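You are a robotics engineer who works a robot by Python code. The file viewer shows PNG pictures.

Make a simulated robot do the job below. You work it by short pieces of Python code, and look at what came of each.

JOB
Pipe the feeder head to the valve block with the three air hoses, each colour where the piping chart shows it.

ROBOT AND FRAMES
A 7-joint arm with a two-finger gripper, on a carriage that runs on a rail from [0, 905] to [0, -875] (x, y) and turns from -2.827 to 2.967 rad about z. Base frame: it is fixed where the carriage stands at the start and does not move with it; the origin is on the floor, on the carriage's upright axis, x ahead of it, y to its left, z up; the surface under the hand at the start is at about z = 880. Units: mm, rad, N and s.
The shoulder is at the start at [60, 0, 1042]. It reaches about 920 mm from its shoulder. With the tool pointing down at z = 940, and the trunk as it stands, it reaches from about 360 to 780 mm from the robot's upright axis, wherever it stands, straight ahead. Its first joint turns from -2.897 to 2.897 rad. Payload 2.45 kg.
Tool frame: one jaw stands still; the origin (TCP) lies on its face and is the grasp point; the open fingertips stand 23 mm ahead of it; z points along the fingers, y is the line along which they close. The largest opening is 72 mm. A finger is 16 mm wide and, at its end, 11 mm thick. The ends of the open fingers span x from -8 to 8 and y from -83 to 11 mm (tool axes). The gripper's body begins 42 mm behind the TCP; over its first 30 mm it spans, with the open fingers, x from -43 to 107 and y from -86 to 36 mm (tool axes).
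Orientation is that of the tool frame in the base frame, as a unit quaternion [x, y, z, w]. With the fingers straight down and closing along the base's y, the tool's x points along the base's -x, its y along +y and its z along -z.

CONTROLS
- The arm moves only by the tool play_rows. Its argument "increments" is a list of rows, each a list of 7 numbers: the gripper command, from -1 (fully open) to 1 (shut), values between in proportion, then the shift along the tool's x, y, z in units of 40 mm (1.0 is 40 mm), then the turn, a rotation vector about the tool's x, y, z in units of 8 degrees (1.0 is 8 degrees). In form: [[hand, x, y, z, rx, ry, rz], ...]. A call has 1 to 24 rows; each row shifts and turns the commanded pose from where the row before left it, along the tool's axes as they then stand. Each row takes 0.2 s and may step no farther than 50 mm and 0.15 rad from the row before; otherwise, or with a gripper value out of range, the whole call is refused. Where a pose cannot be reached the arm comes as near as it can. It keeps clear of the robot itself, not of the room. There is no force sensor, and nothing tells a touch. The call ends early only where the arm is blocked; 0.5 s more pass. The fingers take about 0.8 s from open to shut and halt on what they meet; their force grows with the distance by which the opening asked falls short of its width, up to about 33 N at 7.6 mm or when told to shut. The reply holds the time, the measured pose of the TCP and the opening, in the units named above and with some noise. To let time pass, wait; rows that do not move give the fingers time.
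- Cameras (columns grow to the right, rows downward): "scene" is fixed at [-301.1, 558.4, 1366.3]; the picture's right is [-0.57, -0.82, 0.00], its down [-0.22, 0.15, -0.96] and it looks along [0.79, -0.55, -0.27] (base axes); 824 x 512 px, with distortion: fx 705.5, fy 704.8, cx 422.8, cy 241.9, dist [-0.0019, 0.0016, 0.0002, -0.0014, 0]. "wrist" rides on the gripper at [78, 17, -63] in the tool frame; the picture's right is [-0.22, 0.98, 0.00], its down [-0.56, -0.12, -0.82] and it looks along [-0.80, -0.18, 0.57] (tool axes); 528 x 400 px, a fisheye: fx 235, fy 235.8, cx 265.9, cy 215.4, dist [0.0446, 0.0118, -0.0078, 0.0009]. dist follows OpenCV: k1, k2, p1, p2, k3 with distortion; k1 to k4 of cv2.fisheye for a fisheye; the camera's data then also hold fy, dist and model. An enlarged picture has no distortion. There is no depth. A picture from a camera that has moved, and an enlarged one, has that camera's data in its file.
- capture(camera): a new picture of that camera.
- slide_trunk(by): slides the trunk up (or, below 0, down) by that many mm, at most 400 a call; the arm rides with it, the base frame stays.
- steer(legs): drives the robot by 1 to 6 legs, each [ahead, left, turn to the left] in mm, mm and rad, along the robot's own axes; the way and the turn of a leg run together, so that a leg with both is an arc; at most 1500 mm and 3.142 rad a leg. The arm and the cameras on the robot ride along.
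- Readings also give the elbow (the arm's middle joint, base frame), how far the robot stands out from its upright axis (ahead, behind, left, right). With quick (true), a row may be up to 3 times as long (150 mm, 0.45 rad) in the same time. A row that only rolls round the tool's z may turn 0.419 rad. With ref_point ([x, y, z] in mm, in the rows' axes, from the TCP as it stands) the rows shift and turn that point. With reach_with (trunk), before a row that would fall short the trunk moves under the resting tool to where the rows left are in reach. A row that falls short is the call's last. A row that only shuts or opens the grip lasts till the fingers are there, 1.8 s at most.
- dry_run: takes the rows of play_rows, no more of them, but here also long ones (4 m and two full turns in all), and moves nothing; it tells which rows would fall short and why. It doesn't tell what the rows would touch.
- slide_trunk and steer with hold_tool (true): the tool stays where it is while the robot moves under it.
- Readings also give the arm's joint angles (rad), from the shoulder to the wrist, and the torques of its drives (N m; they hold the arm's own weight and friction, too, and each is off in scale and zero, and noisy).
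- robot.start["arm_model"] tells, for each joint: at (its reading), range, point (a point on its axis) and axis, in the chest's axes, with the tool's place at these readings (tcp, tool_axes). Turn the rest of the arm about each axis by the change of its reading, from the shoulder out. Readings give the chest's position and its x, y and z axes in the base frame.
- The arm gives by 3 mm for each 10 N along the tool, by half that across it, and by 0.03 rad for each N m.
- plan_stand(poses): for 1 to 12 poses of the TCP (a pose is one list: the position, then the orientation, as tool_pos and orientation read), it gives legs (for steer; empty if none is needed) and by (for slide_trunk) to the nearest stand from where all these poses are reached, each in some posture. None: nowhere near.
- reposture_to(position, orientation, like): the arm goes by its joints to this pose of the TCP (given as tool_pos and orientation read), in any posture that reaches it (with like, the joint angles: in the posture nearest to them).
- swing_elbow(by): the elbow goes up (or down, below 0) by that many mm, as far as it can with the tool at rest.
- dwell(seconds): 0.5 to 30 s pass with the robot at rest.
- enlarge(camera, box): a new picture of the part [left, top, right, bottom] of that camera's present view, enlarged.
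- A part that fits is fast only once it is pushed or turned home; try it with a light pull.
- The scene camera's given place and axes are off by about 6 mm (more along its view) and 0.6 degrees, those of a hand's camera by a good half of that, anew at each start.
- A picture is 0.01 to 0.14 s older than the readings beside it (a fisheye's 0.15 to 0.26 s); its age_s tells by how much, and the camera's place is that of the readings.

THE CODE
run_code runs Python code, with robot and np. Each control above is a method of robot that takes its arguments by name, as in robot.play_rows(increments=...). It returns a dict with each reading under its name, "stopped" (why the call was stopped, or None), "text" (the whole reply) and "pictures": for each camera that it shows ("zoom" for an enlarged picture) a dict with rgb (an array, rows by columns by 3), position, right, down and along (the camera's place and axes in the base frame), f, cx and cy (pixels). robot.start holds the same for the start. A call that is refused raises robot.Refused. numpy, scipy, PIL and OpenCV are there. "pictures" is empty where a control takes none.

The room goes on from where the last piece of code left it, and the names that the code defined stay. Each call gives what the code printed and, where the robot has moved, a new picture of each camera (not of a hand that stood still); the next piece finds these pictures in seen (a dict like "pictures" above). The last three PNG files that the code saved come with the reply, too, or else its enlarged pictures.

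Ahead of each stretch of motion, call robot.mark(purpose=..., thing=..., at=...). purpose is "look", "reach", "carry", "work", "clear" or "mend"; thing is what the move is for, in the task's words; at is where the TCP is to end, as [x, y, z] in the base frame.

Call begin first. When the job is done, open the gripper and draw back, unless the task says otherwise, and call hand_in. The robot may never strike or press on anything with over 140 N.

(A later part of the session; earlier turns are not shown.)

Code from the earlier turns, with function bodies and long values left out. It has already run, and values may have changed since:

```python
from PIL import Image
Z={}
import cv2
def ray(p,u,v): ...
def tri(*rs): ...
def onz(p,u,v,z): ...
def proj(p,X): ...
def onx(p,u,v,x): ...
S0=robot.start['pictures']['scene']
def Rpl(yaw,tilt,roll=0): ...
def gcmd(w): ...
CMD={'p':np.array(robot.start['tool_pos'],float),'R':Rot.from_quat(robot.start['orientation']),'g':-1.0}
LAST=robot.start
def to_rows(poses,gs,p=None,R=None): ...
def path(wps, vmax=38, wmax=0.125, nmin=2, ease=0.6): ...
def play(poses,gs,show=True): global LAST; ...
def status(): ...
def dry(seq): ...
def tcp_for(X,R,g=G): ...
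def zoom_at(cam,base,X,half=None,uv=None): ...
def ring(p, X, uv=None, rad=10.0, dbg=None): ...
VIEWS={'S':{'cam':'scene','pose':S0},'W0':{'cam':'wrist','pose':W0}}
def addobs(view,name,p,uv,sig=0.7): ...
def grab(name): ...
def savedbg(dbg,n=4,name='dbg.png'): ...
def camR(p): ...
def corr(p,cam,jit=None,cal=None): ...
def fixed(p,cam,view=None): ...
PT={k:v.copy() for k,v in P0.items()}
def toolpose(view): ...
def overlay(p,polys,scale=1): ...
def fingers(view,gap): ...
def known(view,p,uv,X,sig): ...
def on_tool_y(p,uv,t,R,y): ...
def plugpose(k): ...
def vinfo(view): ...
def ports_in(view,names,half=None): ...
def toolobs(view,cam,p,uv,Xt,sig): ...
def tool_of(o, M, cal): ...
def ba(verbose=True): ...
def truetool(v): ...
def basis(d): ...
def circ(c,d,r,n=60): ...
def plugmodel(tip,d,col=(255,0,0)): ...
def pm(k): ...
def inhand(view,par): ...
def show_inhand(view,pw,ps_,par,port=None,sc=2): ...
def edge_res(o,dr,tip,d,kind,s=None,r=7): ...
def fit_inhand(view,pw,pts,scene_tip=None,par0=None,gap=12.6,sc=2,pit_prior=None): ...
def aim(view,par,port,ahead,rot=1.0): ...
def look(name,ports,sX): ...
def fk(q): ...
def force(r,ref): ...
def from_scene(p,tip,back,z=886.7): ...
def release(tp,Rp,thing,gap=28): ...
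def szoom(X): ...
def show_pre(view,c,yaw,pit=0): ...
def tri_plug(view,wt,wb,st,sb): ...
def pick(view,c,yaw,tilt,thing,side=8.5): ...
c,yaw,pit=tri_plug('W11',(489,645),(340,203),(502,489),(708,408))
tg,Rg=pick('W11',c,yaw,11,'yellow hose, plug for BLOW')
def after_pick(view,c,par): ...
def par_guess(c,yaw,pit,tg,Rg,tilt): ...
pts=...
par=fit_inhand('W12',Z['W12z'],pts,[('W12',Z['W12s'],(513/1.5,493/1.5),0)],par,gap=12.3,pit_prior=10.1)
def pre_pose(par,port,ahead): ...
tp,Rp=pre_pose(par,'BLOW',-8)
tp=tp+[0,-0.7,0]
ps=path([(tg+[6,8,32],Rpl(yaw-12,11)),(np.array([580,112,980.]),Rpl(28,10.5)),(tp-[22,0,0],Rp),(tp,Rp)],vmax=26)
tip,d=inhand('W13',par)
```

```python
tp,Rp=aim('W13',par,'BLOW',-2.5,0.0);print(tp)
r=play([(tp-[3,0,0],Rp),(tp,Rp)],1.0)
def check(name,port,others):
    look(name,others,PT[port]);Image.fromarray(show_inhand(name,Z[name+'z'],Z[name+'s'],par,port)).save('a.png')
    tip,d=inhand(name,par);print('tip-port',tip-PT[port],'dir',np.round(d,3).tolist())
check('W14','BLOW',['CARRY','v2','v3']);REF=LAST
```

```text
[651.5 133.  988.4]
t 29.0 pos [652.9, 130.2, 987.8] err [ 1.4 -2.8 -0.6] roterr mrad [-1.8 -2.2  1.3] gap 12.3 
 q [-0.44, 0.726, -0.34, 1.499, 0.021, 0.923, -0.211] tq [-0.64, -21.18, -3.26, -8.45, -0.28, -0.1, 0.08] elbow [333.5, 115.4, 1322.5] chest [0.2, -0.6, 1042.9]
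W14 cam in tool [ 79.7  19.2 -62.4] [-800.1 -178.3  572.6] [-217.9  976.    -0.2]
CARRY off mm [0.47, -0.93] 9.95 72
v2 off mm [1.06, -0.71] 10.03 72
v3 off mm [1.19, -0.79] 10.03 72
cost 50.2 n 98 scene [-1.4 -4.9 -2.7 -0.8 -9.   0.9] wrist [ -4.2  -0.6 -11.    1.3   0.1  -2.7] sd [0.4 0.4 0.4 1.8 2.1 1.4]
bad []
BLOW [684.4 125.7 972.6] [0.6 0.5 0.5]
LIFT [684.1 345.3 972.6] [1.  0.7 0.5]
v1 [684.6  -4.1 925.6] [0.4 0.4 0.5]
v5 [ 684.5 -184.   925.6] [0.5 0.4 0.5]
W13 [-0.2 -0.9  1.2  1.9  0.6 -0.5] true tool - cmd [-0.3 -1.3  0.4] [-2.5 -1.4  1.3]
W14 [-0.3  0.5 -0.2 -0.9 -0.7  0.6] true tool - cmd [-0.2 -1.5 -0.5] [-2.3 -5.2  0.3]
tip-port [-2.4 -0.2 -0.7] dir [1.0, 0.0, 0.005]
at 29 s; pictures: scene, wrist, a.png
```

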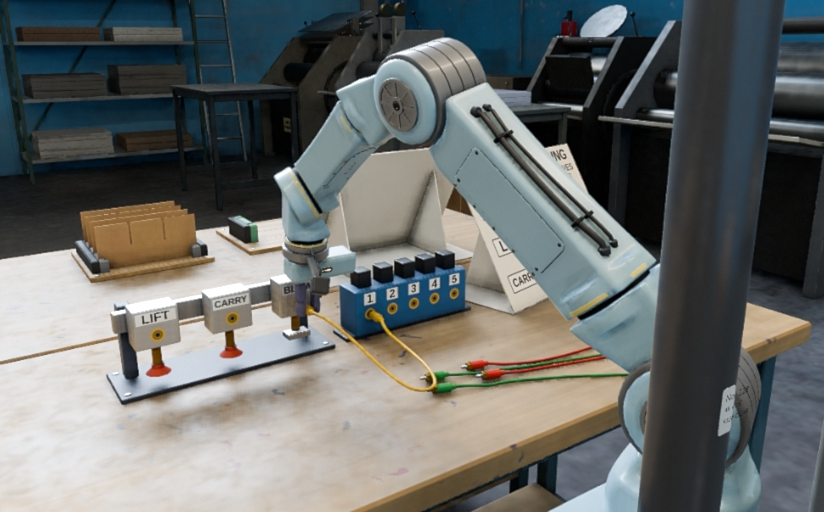

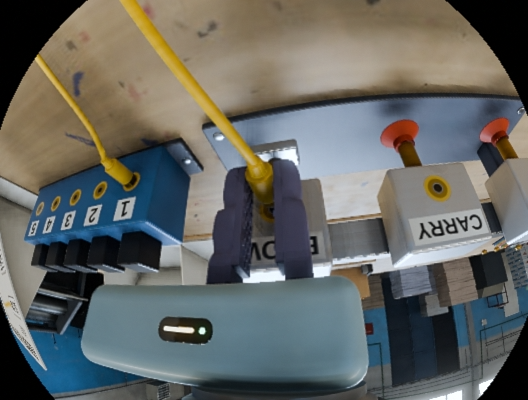

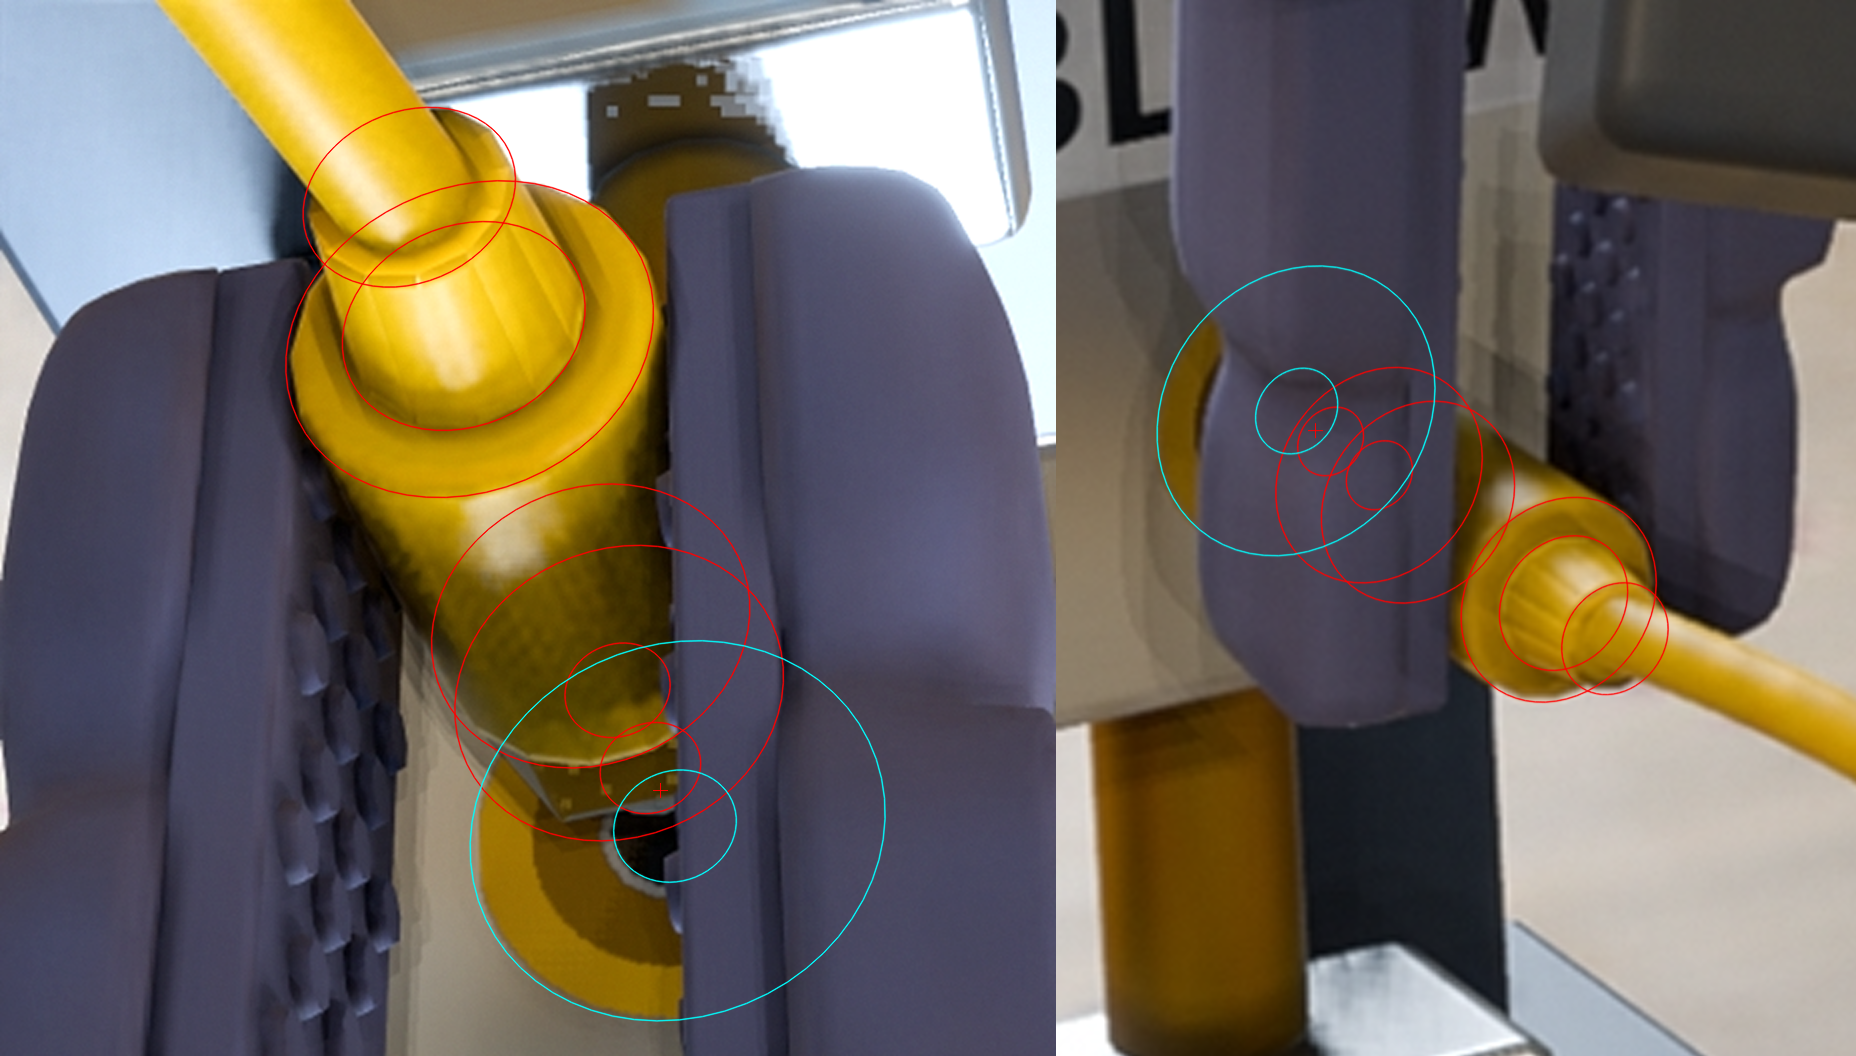

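```python
def depth(name,port,others):
    look(name,others,PT[port]);tip,d=inhand(name,par);e=tip-PT[port];print('>>',name,'tip-port',e,'force',force(LAST,REF));return e[0]
def insert(view,port,others,thing,bias=(0,0,0)):
    tp,Rp=aim(view,par,port,0,0.0);tp=tp+bias
    robot.mark(purpose='work',thing=thing,at=(tp+[10,0,0]).tolist())
    play([(tp+[x,0,0],Rp) for x in (-0.5,2,5,8)],1.0,show=False)
    if depth(view+'a',port,others)<2.8: print('did not enter');return tp,Rp,False
    play([(tp+[x,0,0],Rp) for x in (12,16,19)],1.0,show=False)
    if depth(view+'b',port,others)<9.3: print('not home');return tp,Rp,False
    play([(tp+[x,0,0],Rp) for x in (14,10,8)],1.0,show=False)
    ok=depth(view+'c',port,others)>9.3
    Image.fromarray(np.hstack([Z[view+k+'z']['rgb'] for k in 'abc'])).save('a.png');return tp,Rp,ok
tp,Rp,ok=insert('W14','BLOW',['CARRY','v2','v3'],'yellow hose, plug into BLOW',(0,0.2,0));print(ok)
Z['s14']=robot.enlarge(camera='scene',box=[385,330,523,416])['pictures']['zoom'];Image.fromarray(cv2.resize(Z['s14']['rgb'],None,fx=1.5,fy=1.5,interpolation=cv2.INTER_CUBIC)).save('b.png')
```

```text
W14a cam in tool [ 79.   17.1 -63.1] [-797.6 -178.5  576.3] [-218.4  975.9   -0.1]
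CARRY off mm [-3.53, 2.39] 9.78 72
v2 off mm [-1.78, 1.79] 10.06 72
v3 off mm [-2.29, 1.87] 10.06 72
cost 53.5 n 101 scene [-2.4 -5.1 -2.4 -1.  -8.   1.3] wrist [ -4.1  -0.5 -11.    1.4  -0.4  -2.3] sd [0.4 0.4 0.4 1.8 2.1 1.4]
bad []
BLOW [684.6 125.5 972.6] [0.6 0.5 0.5]
LIFT [684.5 345.  972.6] [0.9 0.7 0.5]
v1 [684.6  -4.3 925.6] [0.4 0.4 0.5]
v5 [ 684.4 -184.2  925.6] [0.5 0.4 0.5]
W14 [-0.4  0.6  0.  -1.2 -1.1  0.8] true tool - cmd [ 0.1 -1.7 -0.4] [-2.3 -5.5 -0.2]
W14a [ 0.7 -0.9 -0.7  2.3  4.  -1. ] true tool - cmd [-3.9 -1.8  0.1] [-3.6  5.8 -1.6]
>> W14a tip-port [3.9 0.  0.2] force [6.5 1.7 0.4]
W14b cam in tool [ 77.   16.7 -63.5] [-801.3 -174.7  572.1] [-214.5  976.7   -2.1]
CARRY off mm [-0.07, 2.01] 9.95 72
v2 off mm [-0.55, 1.59] 10.06 72
v3 off mm [-0.7, 1.72] 10.06 72
cost 54.8 n 104 scene [-2.8 -5.2 -2.5 -1.  -7.7  1.4] wrist [ -4.1  -0.6 -11.    1.4  -0.6  -2.3] sd [0.4 0.4 0.4 1.8 2.  1.3]
bad []
BLOW [684.6 125.5 972.7] [0.5 0.4 0.5]
LIFT [684.7 345.1 972.7] [0.9 0.7 0.5]
v1 [684.7  -4.3 925.7] [0.4 0.4 0.5]
v5 [ 684.4 -184.2  925.7] [0.5 0.4 0.5]
W14a [ 0.7 -0.8 -0.7  2.1  3.9 -0.8] true tool - cmd [-3.9 -1.8  0.3] [-3.5  5.6 -1.7]
W14b [ 0.1 -1.   0.2  1.7  0.7 -1.1] true tool - cmd [-7.6 -1.7  0.3] [-4.6 14.6 -4.4]
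>> W14b tip-port [11.  -0.   0.1] force [22.7  2.9  1.2]
W14c cam in tool [ 77.   18.8 -62. ] [-799.4 -177.3  573.9] [-216.9  976.3   -0.5]
CARRY off mm [2.43, -0.49] 10.07 72
v2 off mm [2.47, 0.26] 10.04 72
v3 off mm [2.84, 0.28] 10.03 72
cost 56.5 n 107 scene [-2.7 -5.1 -2.9 -0.9 -7.9  1.3] wrist [ -4.1  -0.6 -11.    1.4  -0.6  -2.3] sd [0.4 0.4 0.4 1.7 2.  1.3]
bad []
BLOW [684.7 125.6 972.7] [0.5 0.4 0.5]
LIFT [684.7 345.3 972.7] [0.9 0.7 0.5]
v1 [684.7  -4.3 925.6] [0.4 0.4 0.4]
v5 [ 684.5 -184.2  925.6] [0.5 0.4 0.5]
W14b [ 0.2 -1.   0.1  1.7  0.9 -1.2] true tool - cmd [-7.6 -1.6  0.3] [-4.6 14.5 -4.1]
W14c [-0.9  0.1  0.2  0.3 -2.7  1.1] true tool - cmd [ 3.1 -1.7 -0.5] [ -3.9 -10.5  -0.9]
>> W14c tip-port [11.  0.  0.] force [-9.4  1.2  2. ]
True
at 32 s; pictures: scene, wrist, a.png, b.png
```

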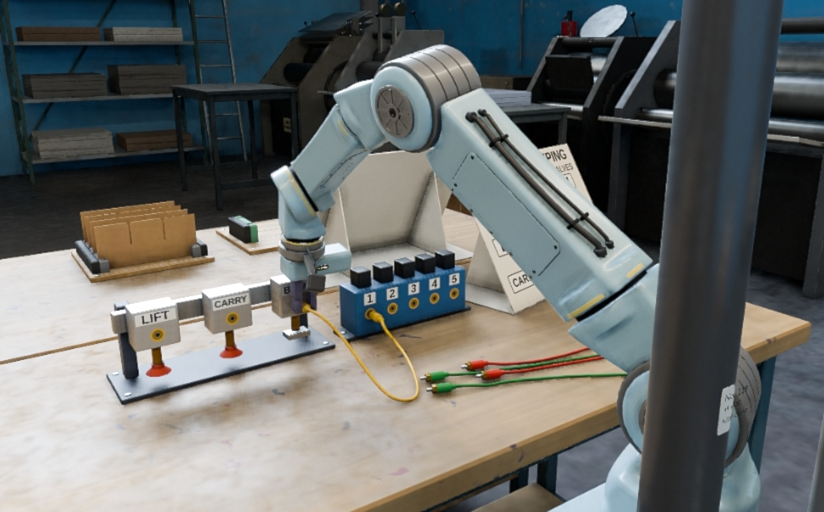

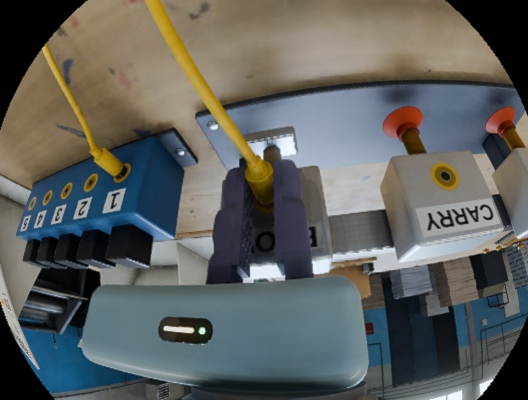

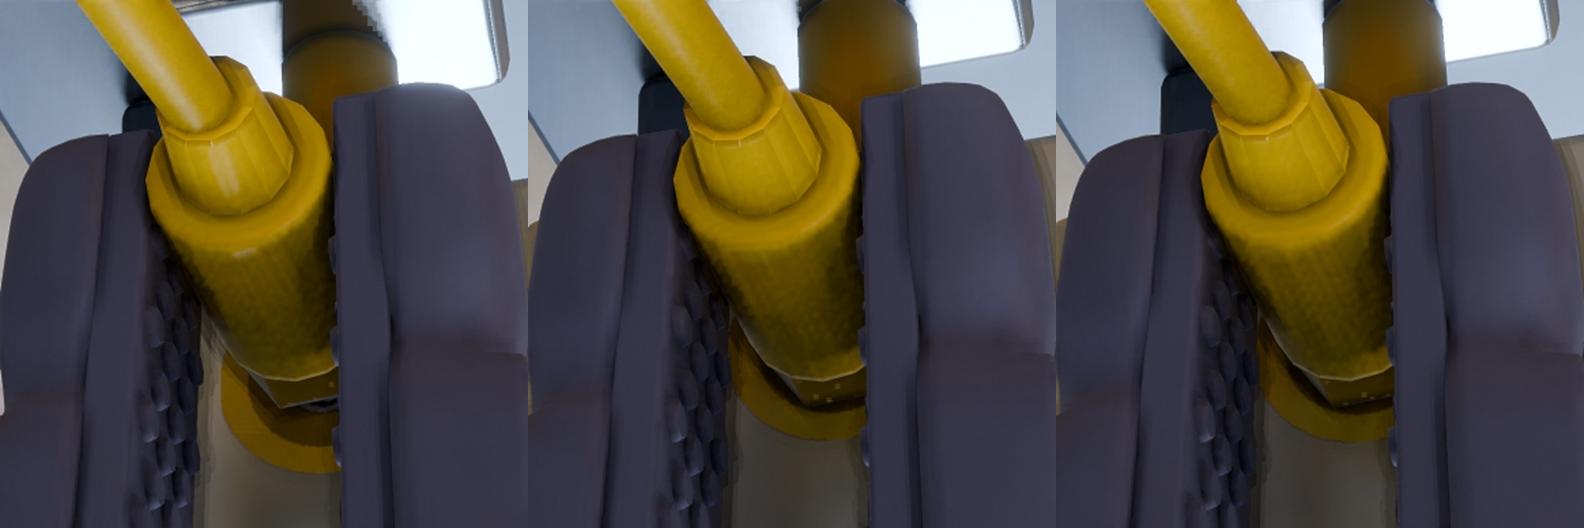

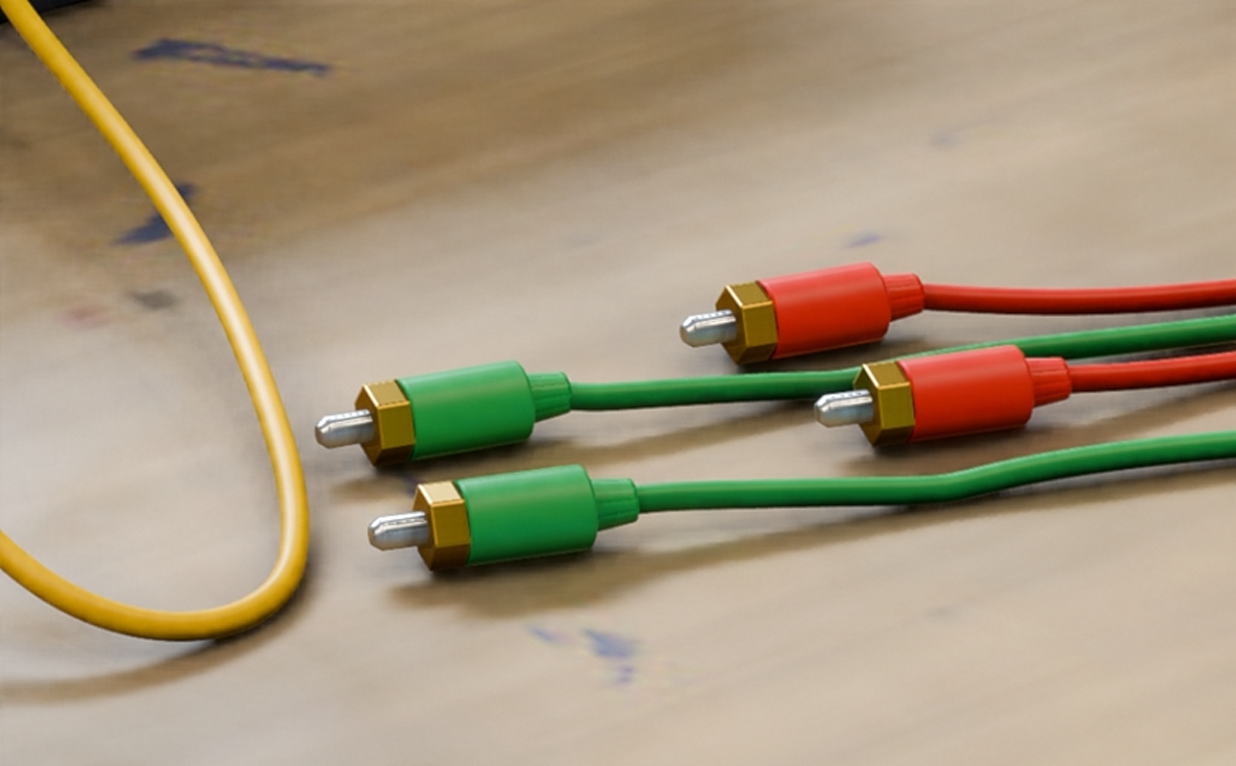

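```python
c,yaw=from_scene(Z['s14'],(685/1.5,332/1.5),(921/1.5,296/1.5));print(c,yaw)
Rg=Rpl(yaw,17);tg=tcp_for(c,Rg,[0,-9,18.5])
home=release(tp+[1,0,0],Rp,'yellow hose, plug in BLOW')
robot.mark(purpose='reach',thing='red hose, plug for valve 3',at=tg.tolist())
ps=path([(np.array([585,45,1018.]),Rpl(25,12)),(tg+[0,0,42],Rg)],vmax=34)
r=play(ps,gcmd(28));print(len(ps))
grab('W15');ports_in('W15',['v2','v3','v4']);ba(False)
show_pre('W15',c,yaw)
```

```text
tip [493.6 -55.5 886.7] back [481.1 -98.5 886.7] len 44.8
[486.2 -81.  886.7] 73.8841533725592
t 36.0 pos [474.7, -83.5, 946.9] err [-1.3  0.2  0.5] roterr mrad [-0.3 -2.6  1.1] gap 27.6 
 q [0.536, 0.504, 0.265, 2.122, 0.161, 0.649, -2.042] tq [-1.07, -15.79, 0.61, -6.22, 0.02, 0.11, 0.05] elbow [260.0, -109.9, 1379.2] chest [0.1, -0.3, 1040.5]
12
W15 cam in tool [ 78.5  17.4 -62.3] [-800.6 -177.6  572.4] [-216.3  976.3    0.2]
v2 off mm [0.77, -2.26] 10.19 72
v3 off mm [-0.15, -2.71] 10.16 72
v4 off mm [-1.06, -3.27] 10.16 72
cost 63.9 n 110 scene [-2.3 -5.6 -3.5 -1.3 -7.9  1. ] wrist [ -4.3  -0.6 -10.9   1.6  -0.7  -2.5] sd [0.4 0.4 0.4 1.6 1.9 1.3]
bad []
BLOW [684.7 125.5 972.5] [0.5 0.4 0.5]
LIFT [684.7 345.2 972.5] [0.9 0.7 0.5]
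v1 [684.7  -4.5 925.5] [0.4 0.4 0.4]
v5 [ 684.5 -184.6  925.5] [0.5 0.4 0.4]
W14c [-0.9  0.1  0.1  0.4 -2.7  1.2] true tool - cmd [ 3.  -1.7 -0.5] [ -3.8 -10.3  -0.9]
W15 [-0.9  1.   1.6 -2.  -2.1 -2.3] true tool - cmd [0.7 1.2 0.7] [ 2.  -8.   0.9]
at 36 s; pictures: scene, wrist, a.png, b.png
```

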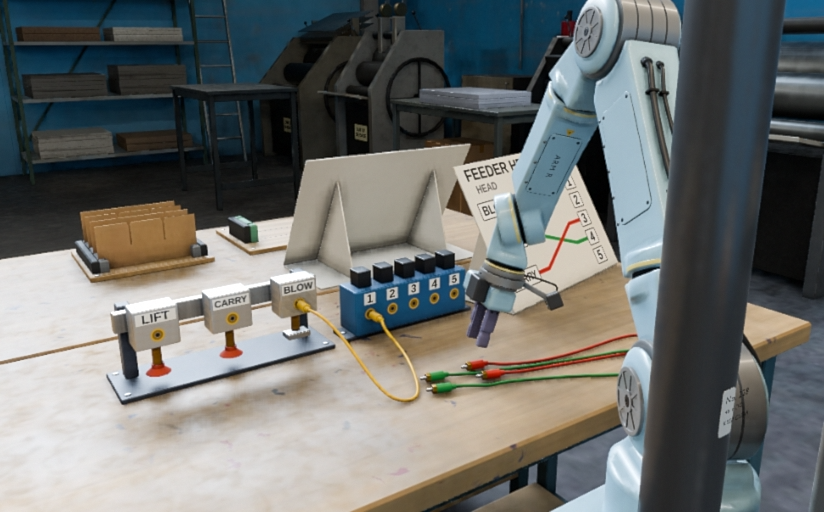

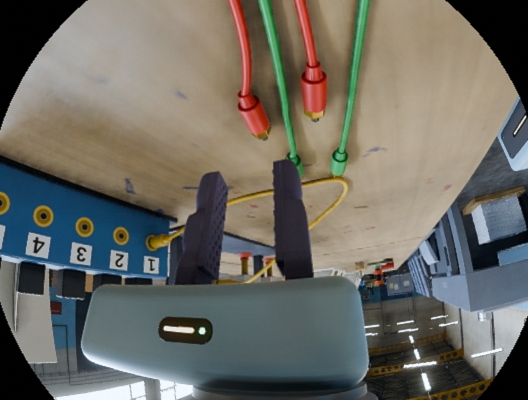

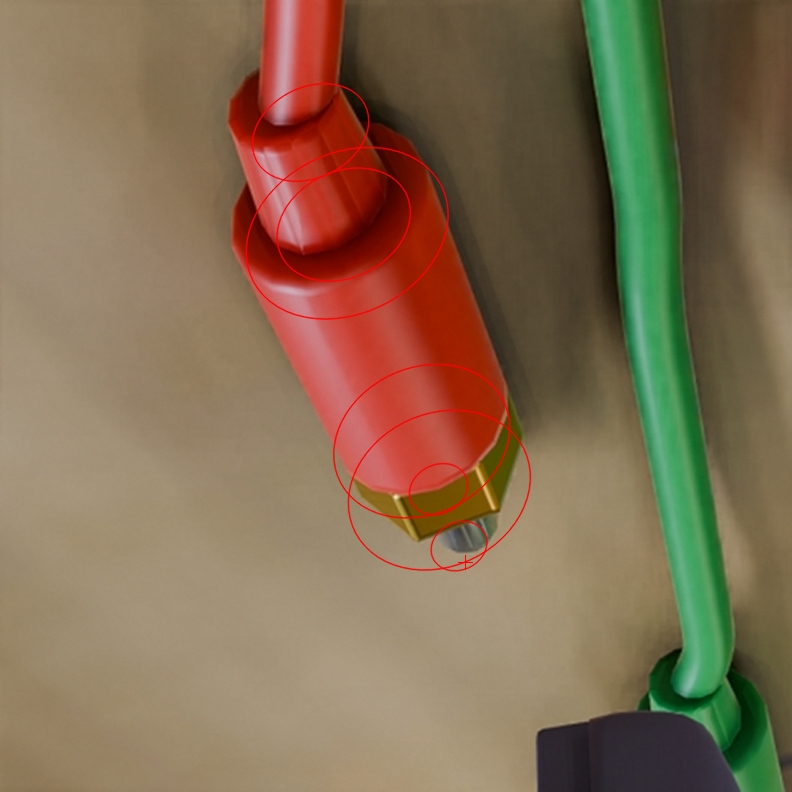

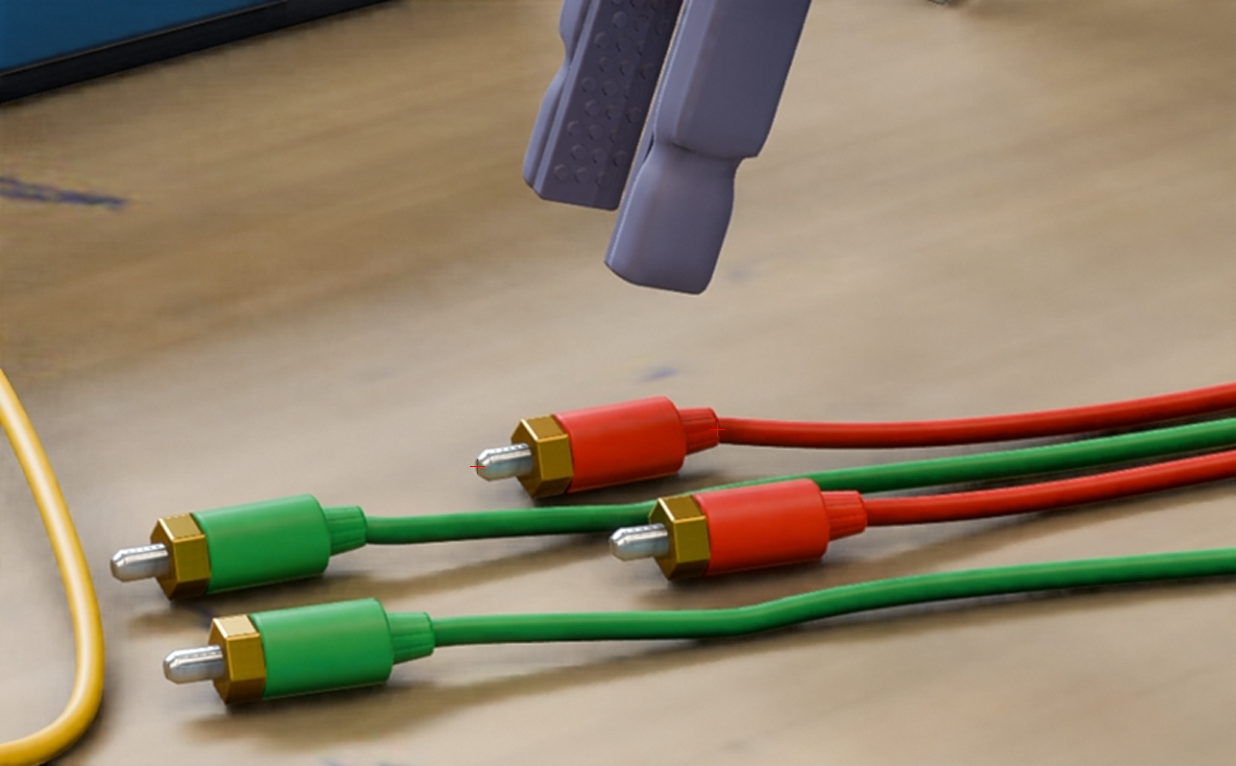

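```python
c,yaw,pit=tri_plug('W15',(470,545),(286,106),(478,465),(715,427))
pw=fixed(Z['W15z'],'wrist','W15');Rg=Rpl(yaw,0)
for uv in [(622,20),(635,130),(648,230),(655,320),(680,450)]:
    print(Rg.inv().apply(onz(pw,uv[0]/1.5,uv[1]/1.5,882.5)-c))
pz=robot.enlarge(camera='scene',box=[275,270,413,356])['pictures']['zoom']
Image.fromarray(cv2.resize(pz['rgb'],None,fx=1.6,fy=1.6,interpolation=cv2.INTER_CUBIC)).save('a.png')
pz=robot.enlarge(camera='wrist',box=[130,215,185,270])['pictures']['zoom']
Image.fromarray(np.clip(pz['rgb']*1.5,0,255).astype(np.uint8)).save('b.png')
```

```text
[493.1 -55.6 886.3] [0.7 0.7]
[ 482.2 -100.1  885.8] [0.5 0.5]
(array([486.6, -81.9, 886. ]), np.float64(76.1864687508214), np.float64(0.5100227042044708)) len 45.9
[16.2 21.4  3.5]
[ 7.8 20.8  3.5]
[-0.8 20.2  3.5]
[-9.5 19.3  3.5]
[-24.6  19.    3.5]
at 36 s; pictures: a.png, b.png
```

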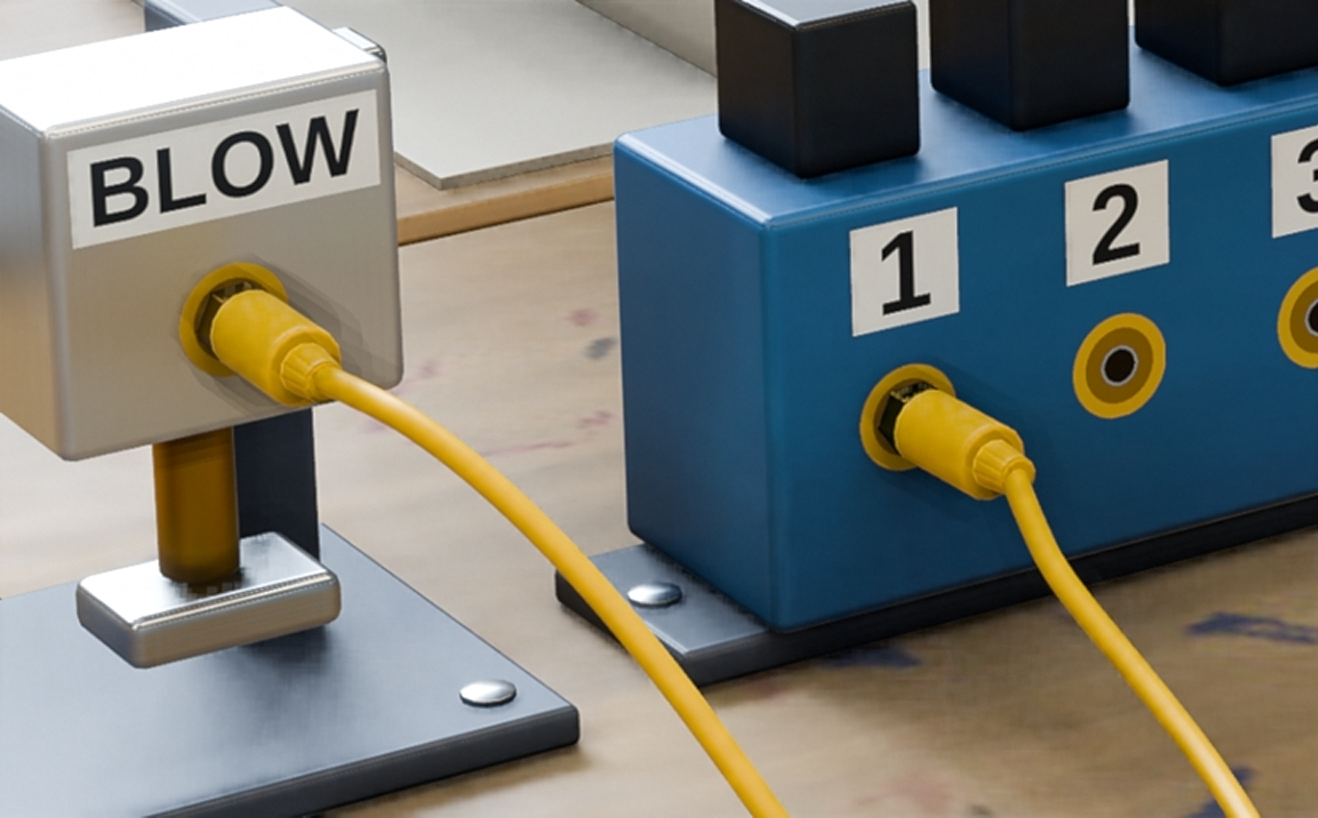

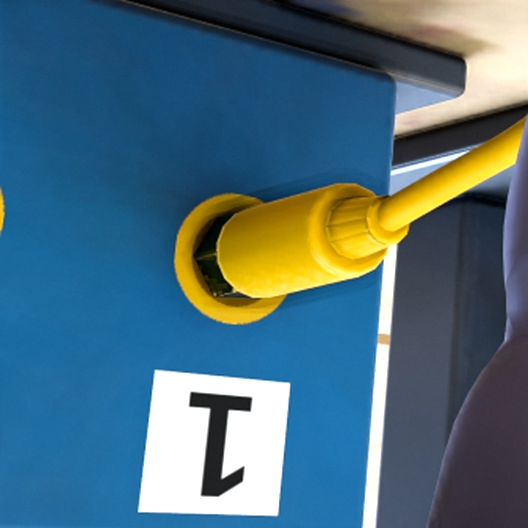

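```python
c[2]=886.5
tg,Rg=pick('W15',c,yaw,17,'red hose, plug for valve 3',side=8.1)
par=par_guess(c,yaw,0,tg,Rg,17);print(par)
after_pick('W16',c,par)
```

```text
grasp [477.4 -85.5 905.1]
t 37.8 pos [477.3, -85.8, 906.2] err [-0.1 -0.3  1.1] roterr mrad [ 2.2 -0.1  0.3] gap 12.5 
 q [0.546, 0.606, 0.279, 2.122, 0.175, 0.548, -2.063] tq [-0.61, -16.86, 0.68, -5.45, -0.05, 0.17, 0.05] elbow [287.6, -127.1, 1352.7] chest [0.2, -0.2, 1040.5]
[-25.8  -5.5  27.4  17.    0.4]
W16 cam in tool [ 77.   18.  -63.3] [-800.1 -179.   572.6] [-217.3  976.     1.5]
at 38 s; pictures: scene, wrist, a.png, b.png
```

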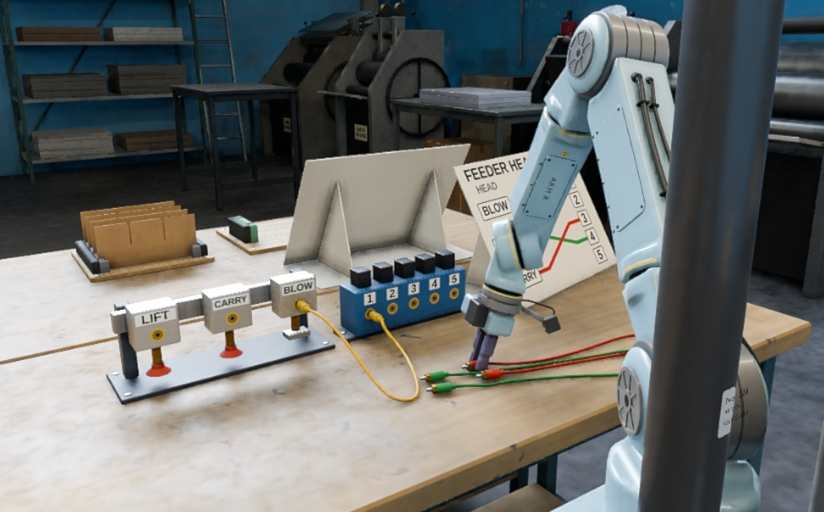

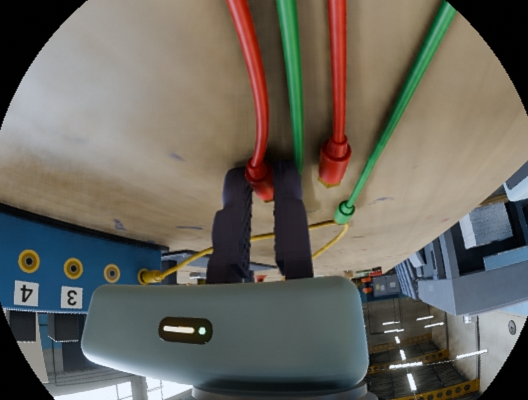

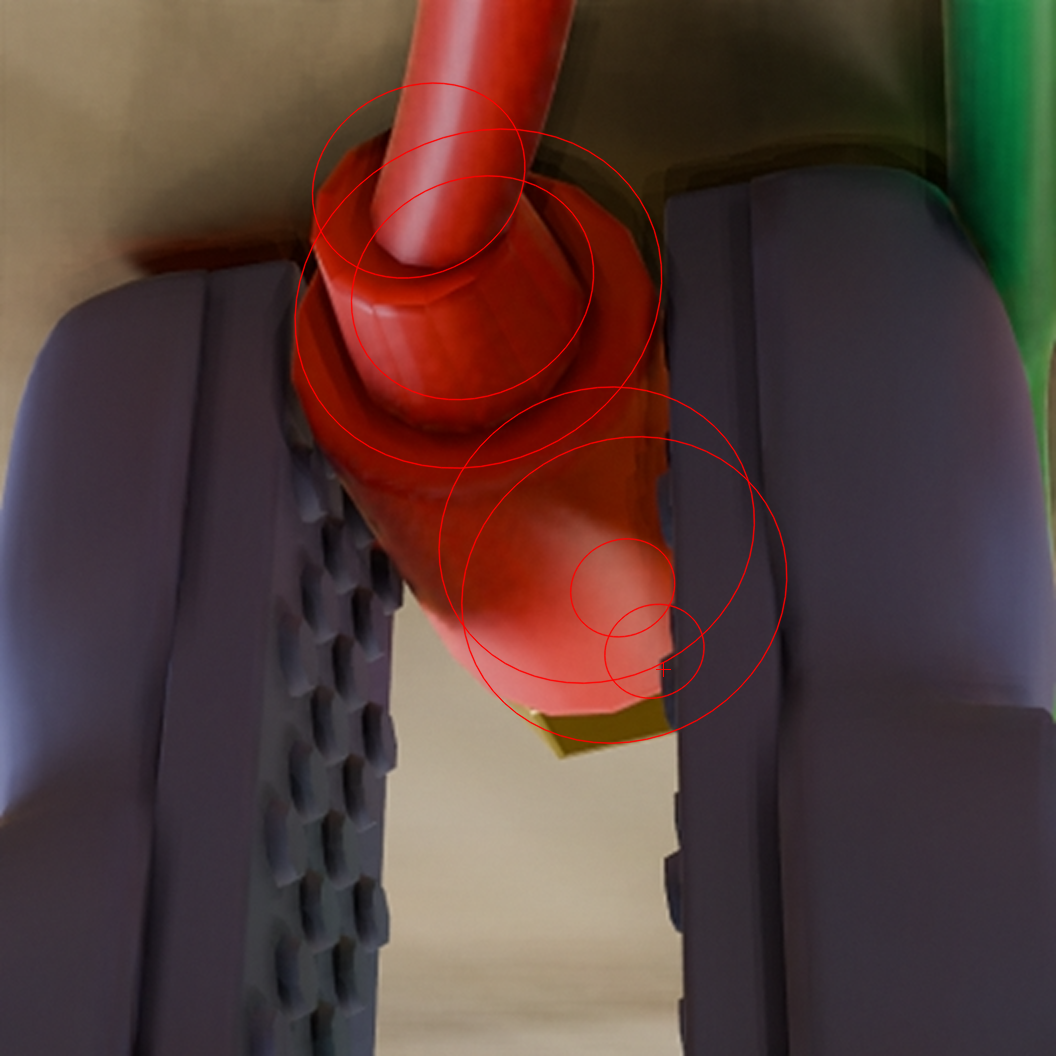

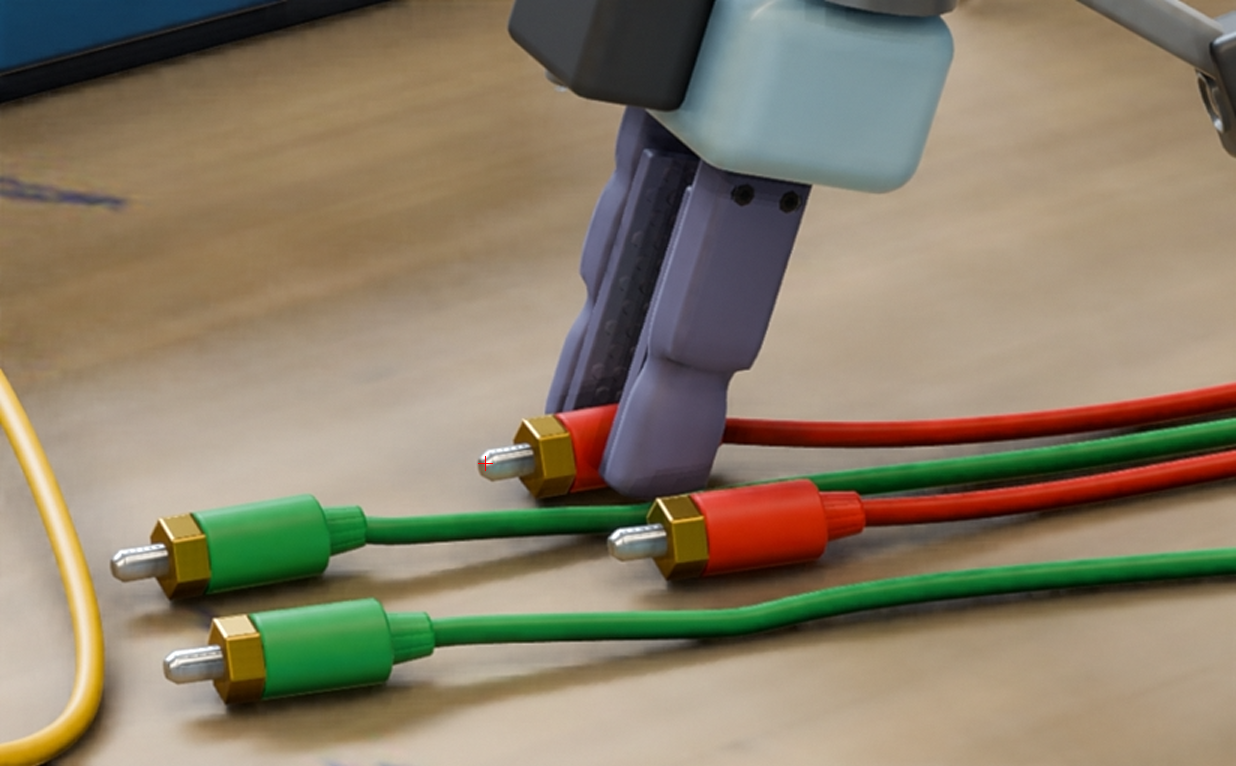

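```python
ports_in('W16',['v3','v4']);ba(False)
pts={'side':[(315,435),(375,530),(410,595),(460,662),(652,300),(665,350)],'front':[(505,698),(550,714),(610,712),(655,697)],'back':[(545,176),(580,190),(630,230),(294,365),(300,305)],
'boot':[(314,235),(320,190),(345,155),(330,280),(365,305),(420,306),(460,290)],'junc':[(372,395),(420,425),(470,432),(530,405),(575,360)]}
pa=fit_inhand('W16',Z['W16z'],pts,None,par,gap=12.5)
par=fit_inhand('W16',Z['W16z'],pts,[('W16',Z['W16s'],(480/1.5,465/1.5),0)],par,gap=12.5,pit_prior=17)
tp,Rp=pre_pose(par,'v3',-7);tp=tp+[0,-0.3,0];print(tp)
robot.mark(purpose='carry',thing='red hose, plug for valve 3',at=(tp+[17,0,0]).tolist())
ps=path([(tg+[8,-1,28],Rpl(yaw-8,17)),(np.array([570,-88,945.]),Rpl(25,17)),(tp-[22,0,0],Rp),(tp,Rp)],vmax=26)
r=play(ps,1.0);print(len(ps))
check('W17','v3',['v5','v2'])
```

```text
v3 off mm [-3.54, 3.44] 10.27 72
v4 off mm [-5.86, 4.27] 10.32 72
cost 67.0 n 112 scene [-2.  -5.6 -3.4 -1.2 -8.1  1. ] wrist [ -4.4  -0.6 -10.9   1.5  -0.3  -2.3] sd [0.4 0.4 0.4 1.5 1.9 1.3]
bad []
BLOW [684.7 125.3 972.6] [0.5 0.4 0.4]
LIFT [684.7 345.1 972.6] [0.9 0.7 0.5]
v1 [684.8  -4.6 925.5] [0.4 0.4 0.4]
v5 [ 684.6 -184.7  925.5] [0.5 0.4 0.4]
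W15 [-1.   1.   1.5 -1.9 -2.3 -2.5] true tool - cmd [0.6 1.  0.8] [ 1.8 -8.3  0.7]
W16 [ 0.1 -0.8  0.9  2.   3.2  3.3] true tool - cmd [-0.6  1.3  0.8] [3.6 1.7 2.2]
fit [-27.22, -6.33, 26.6, 16.68, -0.03, 6.95, 4.39, 3.63] sd [0.78, 0.24, 0.58, 0.4, 0.28, 0.05, 0.09, 0.08] cost 8.1
fit [-26.74, -6.22, 26.27, 16.89, -0.05, 6.92, 4.36, 3.6] sd [0.45, 0.19, 0.34, 0.29, 0.27, 0.04, 0.08, 0.07] cost 8.4
[644.4 -88.8 942.9]
t 41.4 pos [643.9, -89.2, 943.2] err [-0.5 -0.4  0.3] roterr mrad [-4.2 -4.3  0.5] gap 12.5 
 q [-0.063, 0.724, -0.34, 1.695, 0.408, 0.6, -0.778] tq [-0.65, -21.0, -3.29, -7.61, -0.08, -0.19, 0.04] elbow [357.0, 7.8, 1323.2] chest [-1.1, 0.2, 1044.1]
16
W17 cam in tool [ 76.7  18.  -63.4] [-797.  -178.6  577. ] [-217.9  976.1    1.2]
v5 no fit None
v2 off mm [0.37, 2.84] 9.88 72
cost 70.8 n 113 scene [-1.5 -5.3 -3.2 -0.9 -8.6  0.9] wrist [ -4.5  -0.6 -10.9   1.5   0.1  -2.8] sd [0.4 0.4 0.4 1.5 1.9 1.3]
bad []
BLOW [684.6 125.4 972.6] [0.5 0.4 0.4]
LIFT [684.5 345.1 972.7] [0.9 0.7 0.5]
v1 [684.8  -4.6 925.7] [0.4 0.4 0.4]
v5 [ 684.7 -184.6  925.7] [0.5 0.4 0.4]
W16 [ 0.1 -0.8  0.9  1.9  3.1  3.1] true tool - cmd [-0.6  1.3  0.9] [3.6 1.5 2.1]
W17 [-0.2 -1.9 -0.   3.6 -0.6 -1.1] true tool - cmd [-0.4 -0.  -1.2] [-5.4  2.7  0.2]
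tip-port [-7.5 -0.5 -1.4] dir [1.0, 0.0, -0.003]
at 41 s; pictures: scene, wrist, a.png
```

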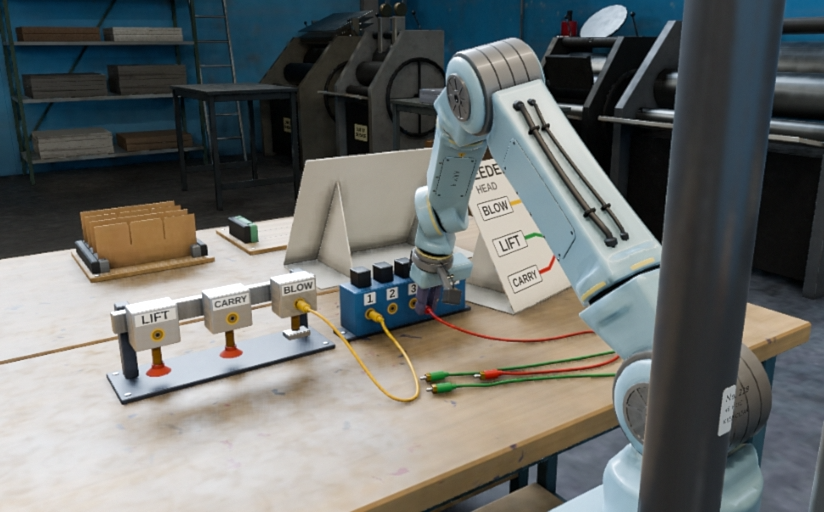

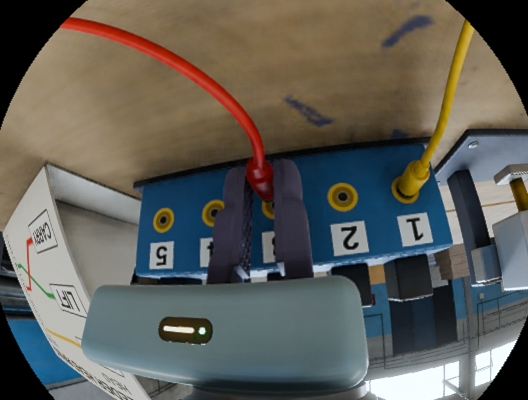

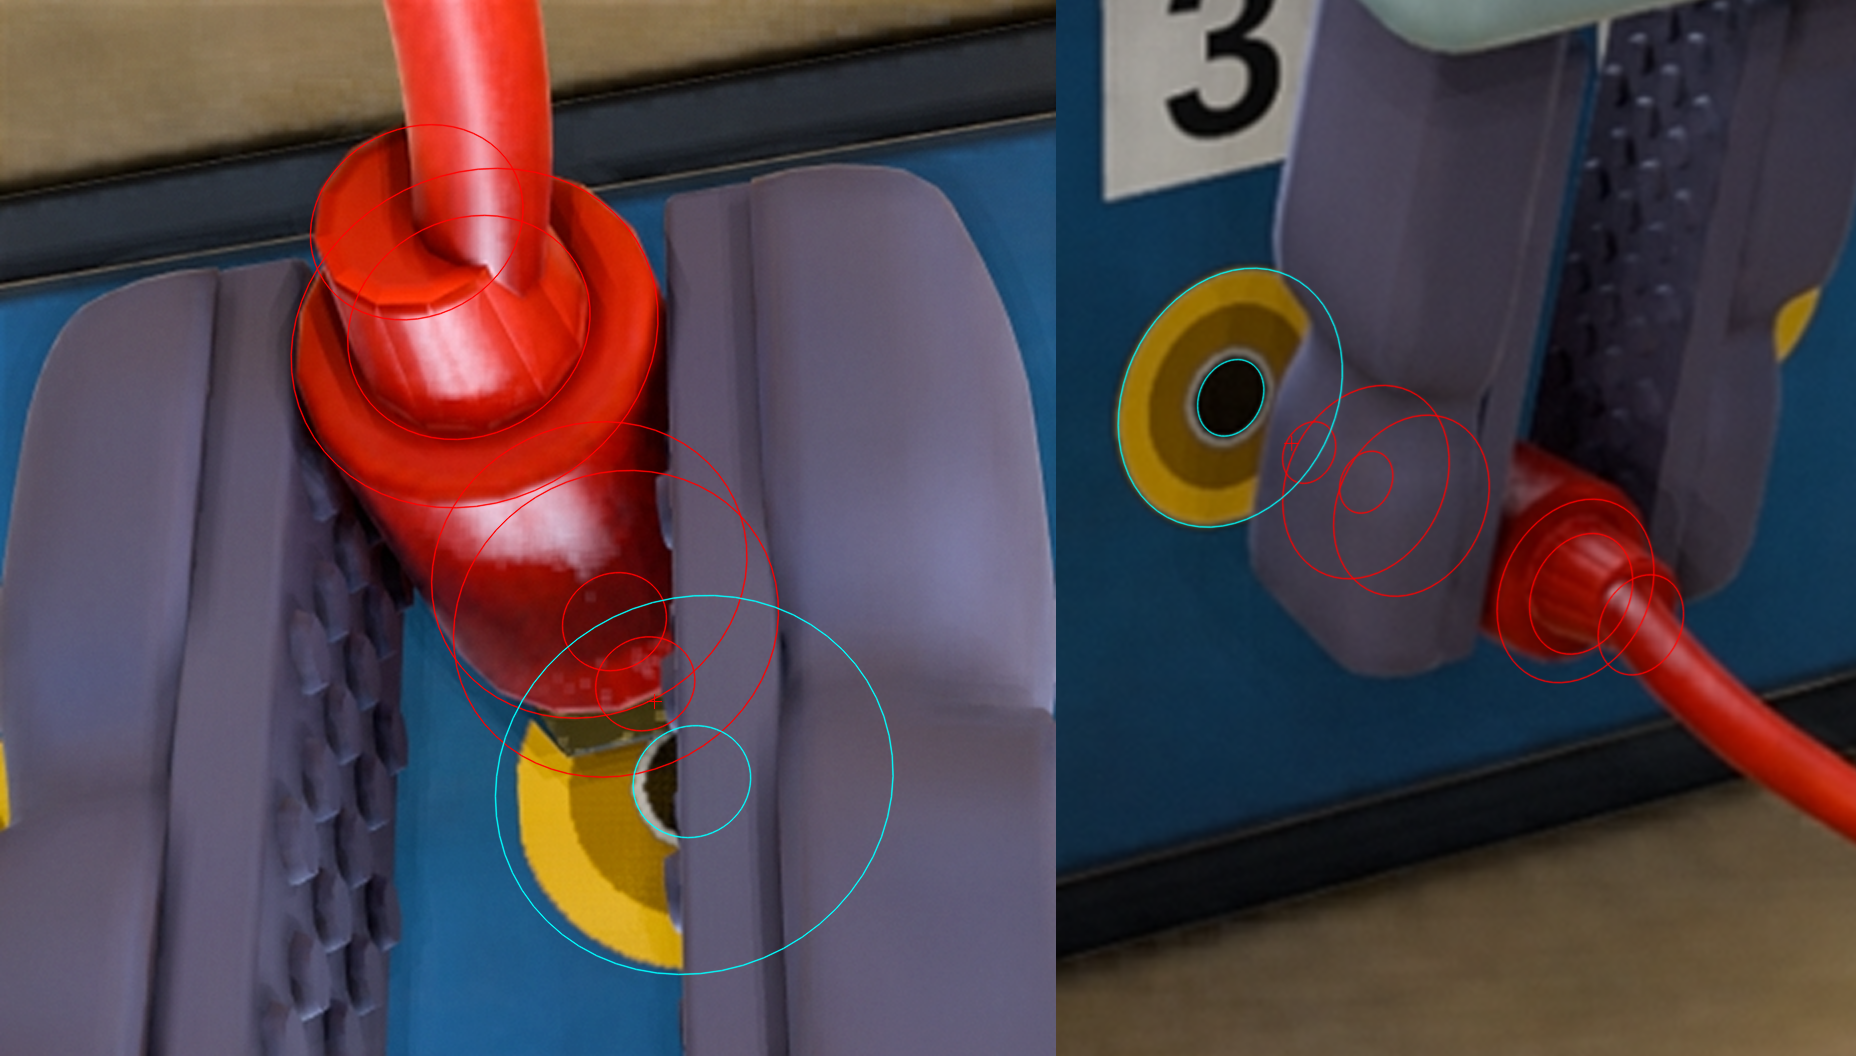

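```python
base=VIEWS['W17']['pose'];fb=fixed(base,'wrist','W17');X=PT['v5']
p=zoom_at('wrist',base,X,half=24,uv=proj(fb,X)[0]);pf=fixed(p,'wrist','W17')
Image.fromarray(overlay(pf,[(circ(X,np.array([1.,0,0]),10.05),(255,0,0))])).save('b.png')
dbg=[];print(ring(pf,X,uv=proj(pf,X)[0],dbg=dbg),proj(pf,X))
```

```text
(array([309.6, 262.9]), 9.89593977870751, 72) [[285.6 264.5]]
at 41 s; pictures: b.png
```

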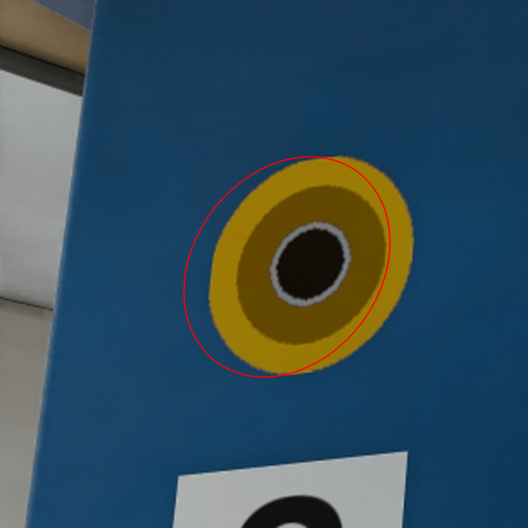

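```python
def ports_in(view,names,half=None):
    base=VIEWS[view]['pose'];fb=fixed(base,'wrist',view);dbg=[]
    for k in names:
        X=PT[k];uv=proj(fb,X)[0];dist=np.linalg.norm(X-fb['position'])
        h=half or int(max(22,235*10/dist*1.7))
        p=zoom_at('wrist',base,X,half=h,uv=uv);pf=fixed(p,'wrist',view);c0=proj(pf,X)[0]
        r=None
        for uv0 in (None,c0):
            try: r=ring(pf,X,uv=uv0,dbg=dbg)
            except Exception as e: r=None
            if r is not None and r[2]>=68 and abs(r[1]-10.05)<0.5: break
            r=None
        if r is not None: addobs(view,k,p,r[0]);print(k,'off',np.round((r[0]-c0)/p['f']*dist,1).tolist(),round(r[1],2),end='; ')
        else: print(k,'no fit',end='; ')
    print();return dbg
ports_in('W17',['v5']);ba(False)
Image.fromarray(show_inhand('W17',Z['W17z'],Z['W17s'],par,'v3')).save('a.png')
tip,d=inhand('W17',par);print('tip-port',tip-PT['v3'],'dir',np.round(d,3).tolist())
```

```text
v5 off [2.3, -0.2] 9.89; 
cost 74.9 n 114 scene [-0.4 -5.1 -3.1 -0.7 -9.6  0.8] wrist [ -4.6  -0.6 -11.    1.5   0.9  -3.1] sd [0.4 0.4 0.4 1.5 1.9 1.2]
bad []
BLOW [684.6 125.4 972.7] [0.5 0.4 0.4]
LIFT [684.2 345.1 972.7] [0.9 0.7 0.5]
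v1 [684.8  -4.5 925.6] [0.4 0.4 0.4]
v5 [ 685.  -184.6  925.7] [0.5 0.4 0.4]
W16 [ 0.  -0.8  0.9  2.   2.8  3.3] true tool - cmd [-0.5  1.3  0.8] [3.6 1.6 1.8]
W17 [-0.5 -1.7 -2.2  3.6 -3.1 -0.4] true tool - cmd [-2.4 -0.3 -0.4] [-5.5  2.9 -2.4]
tip-port [-9.7 -0.8 -0.6] dir [1.0, -0.002, -0.003]
at 41 s; pictures: a.png
```

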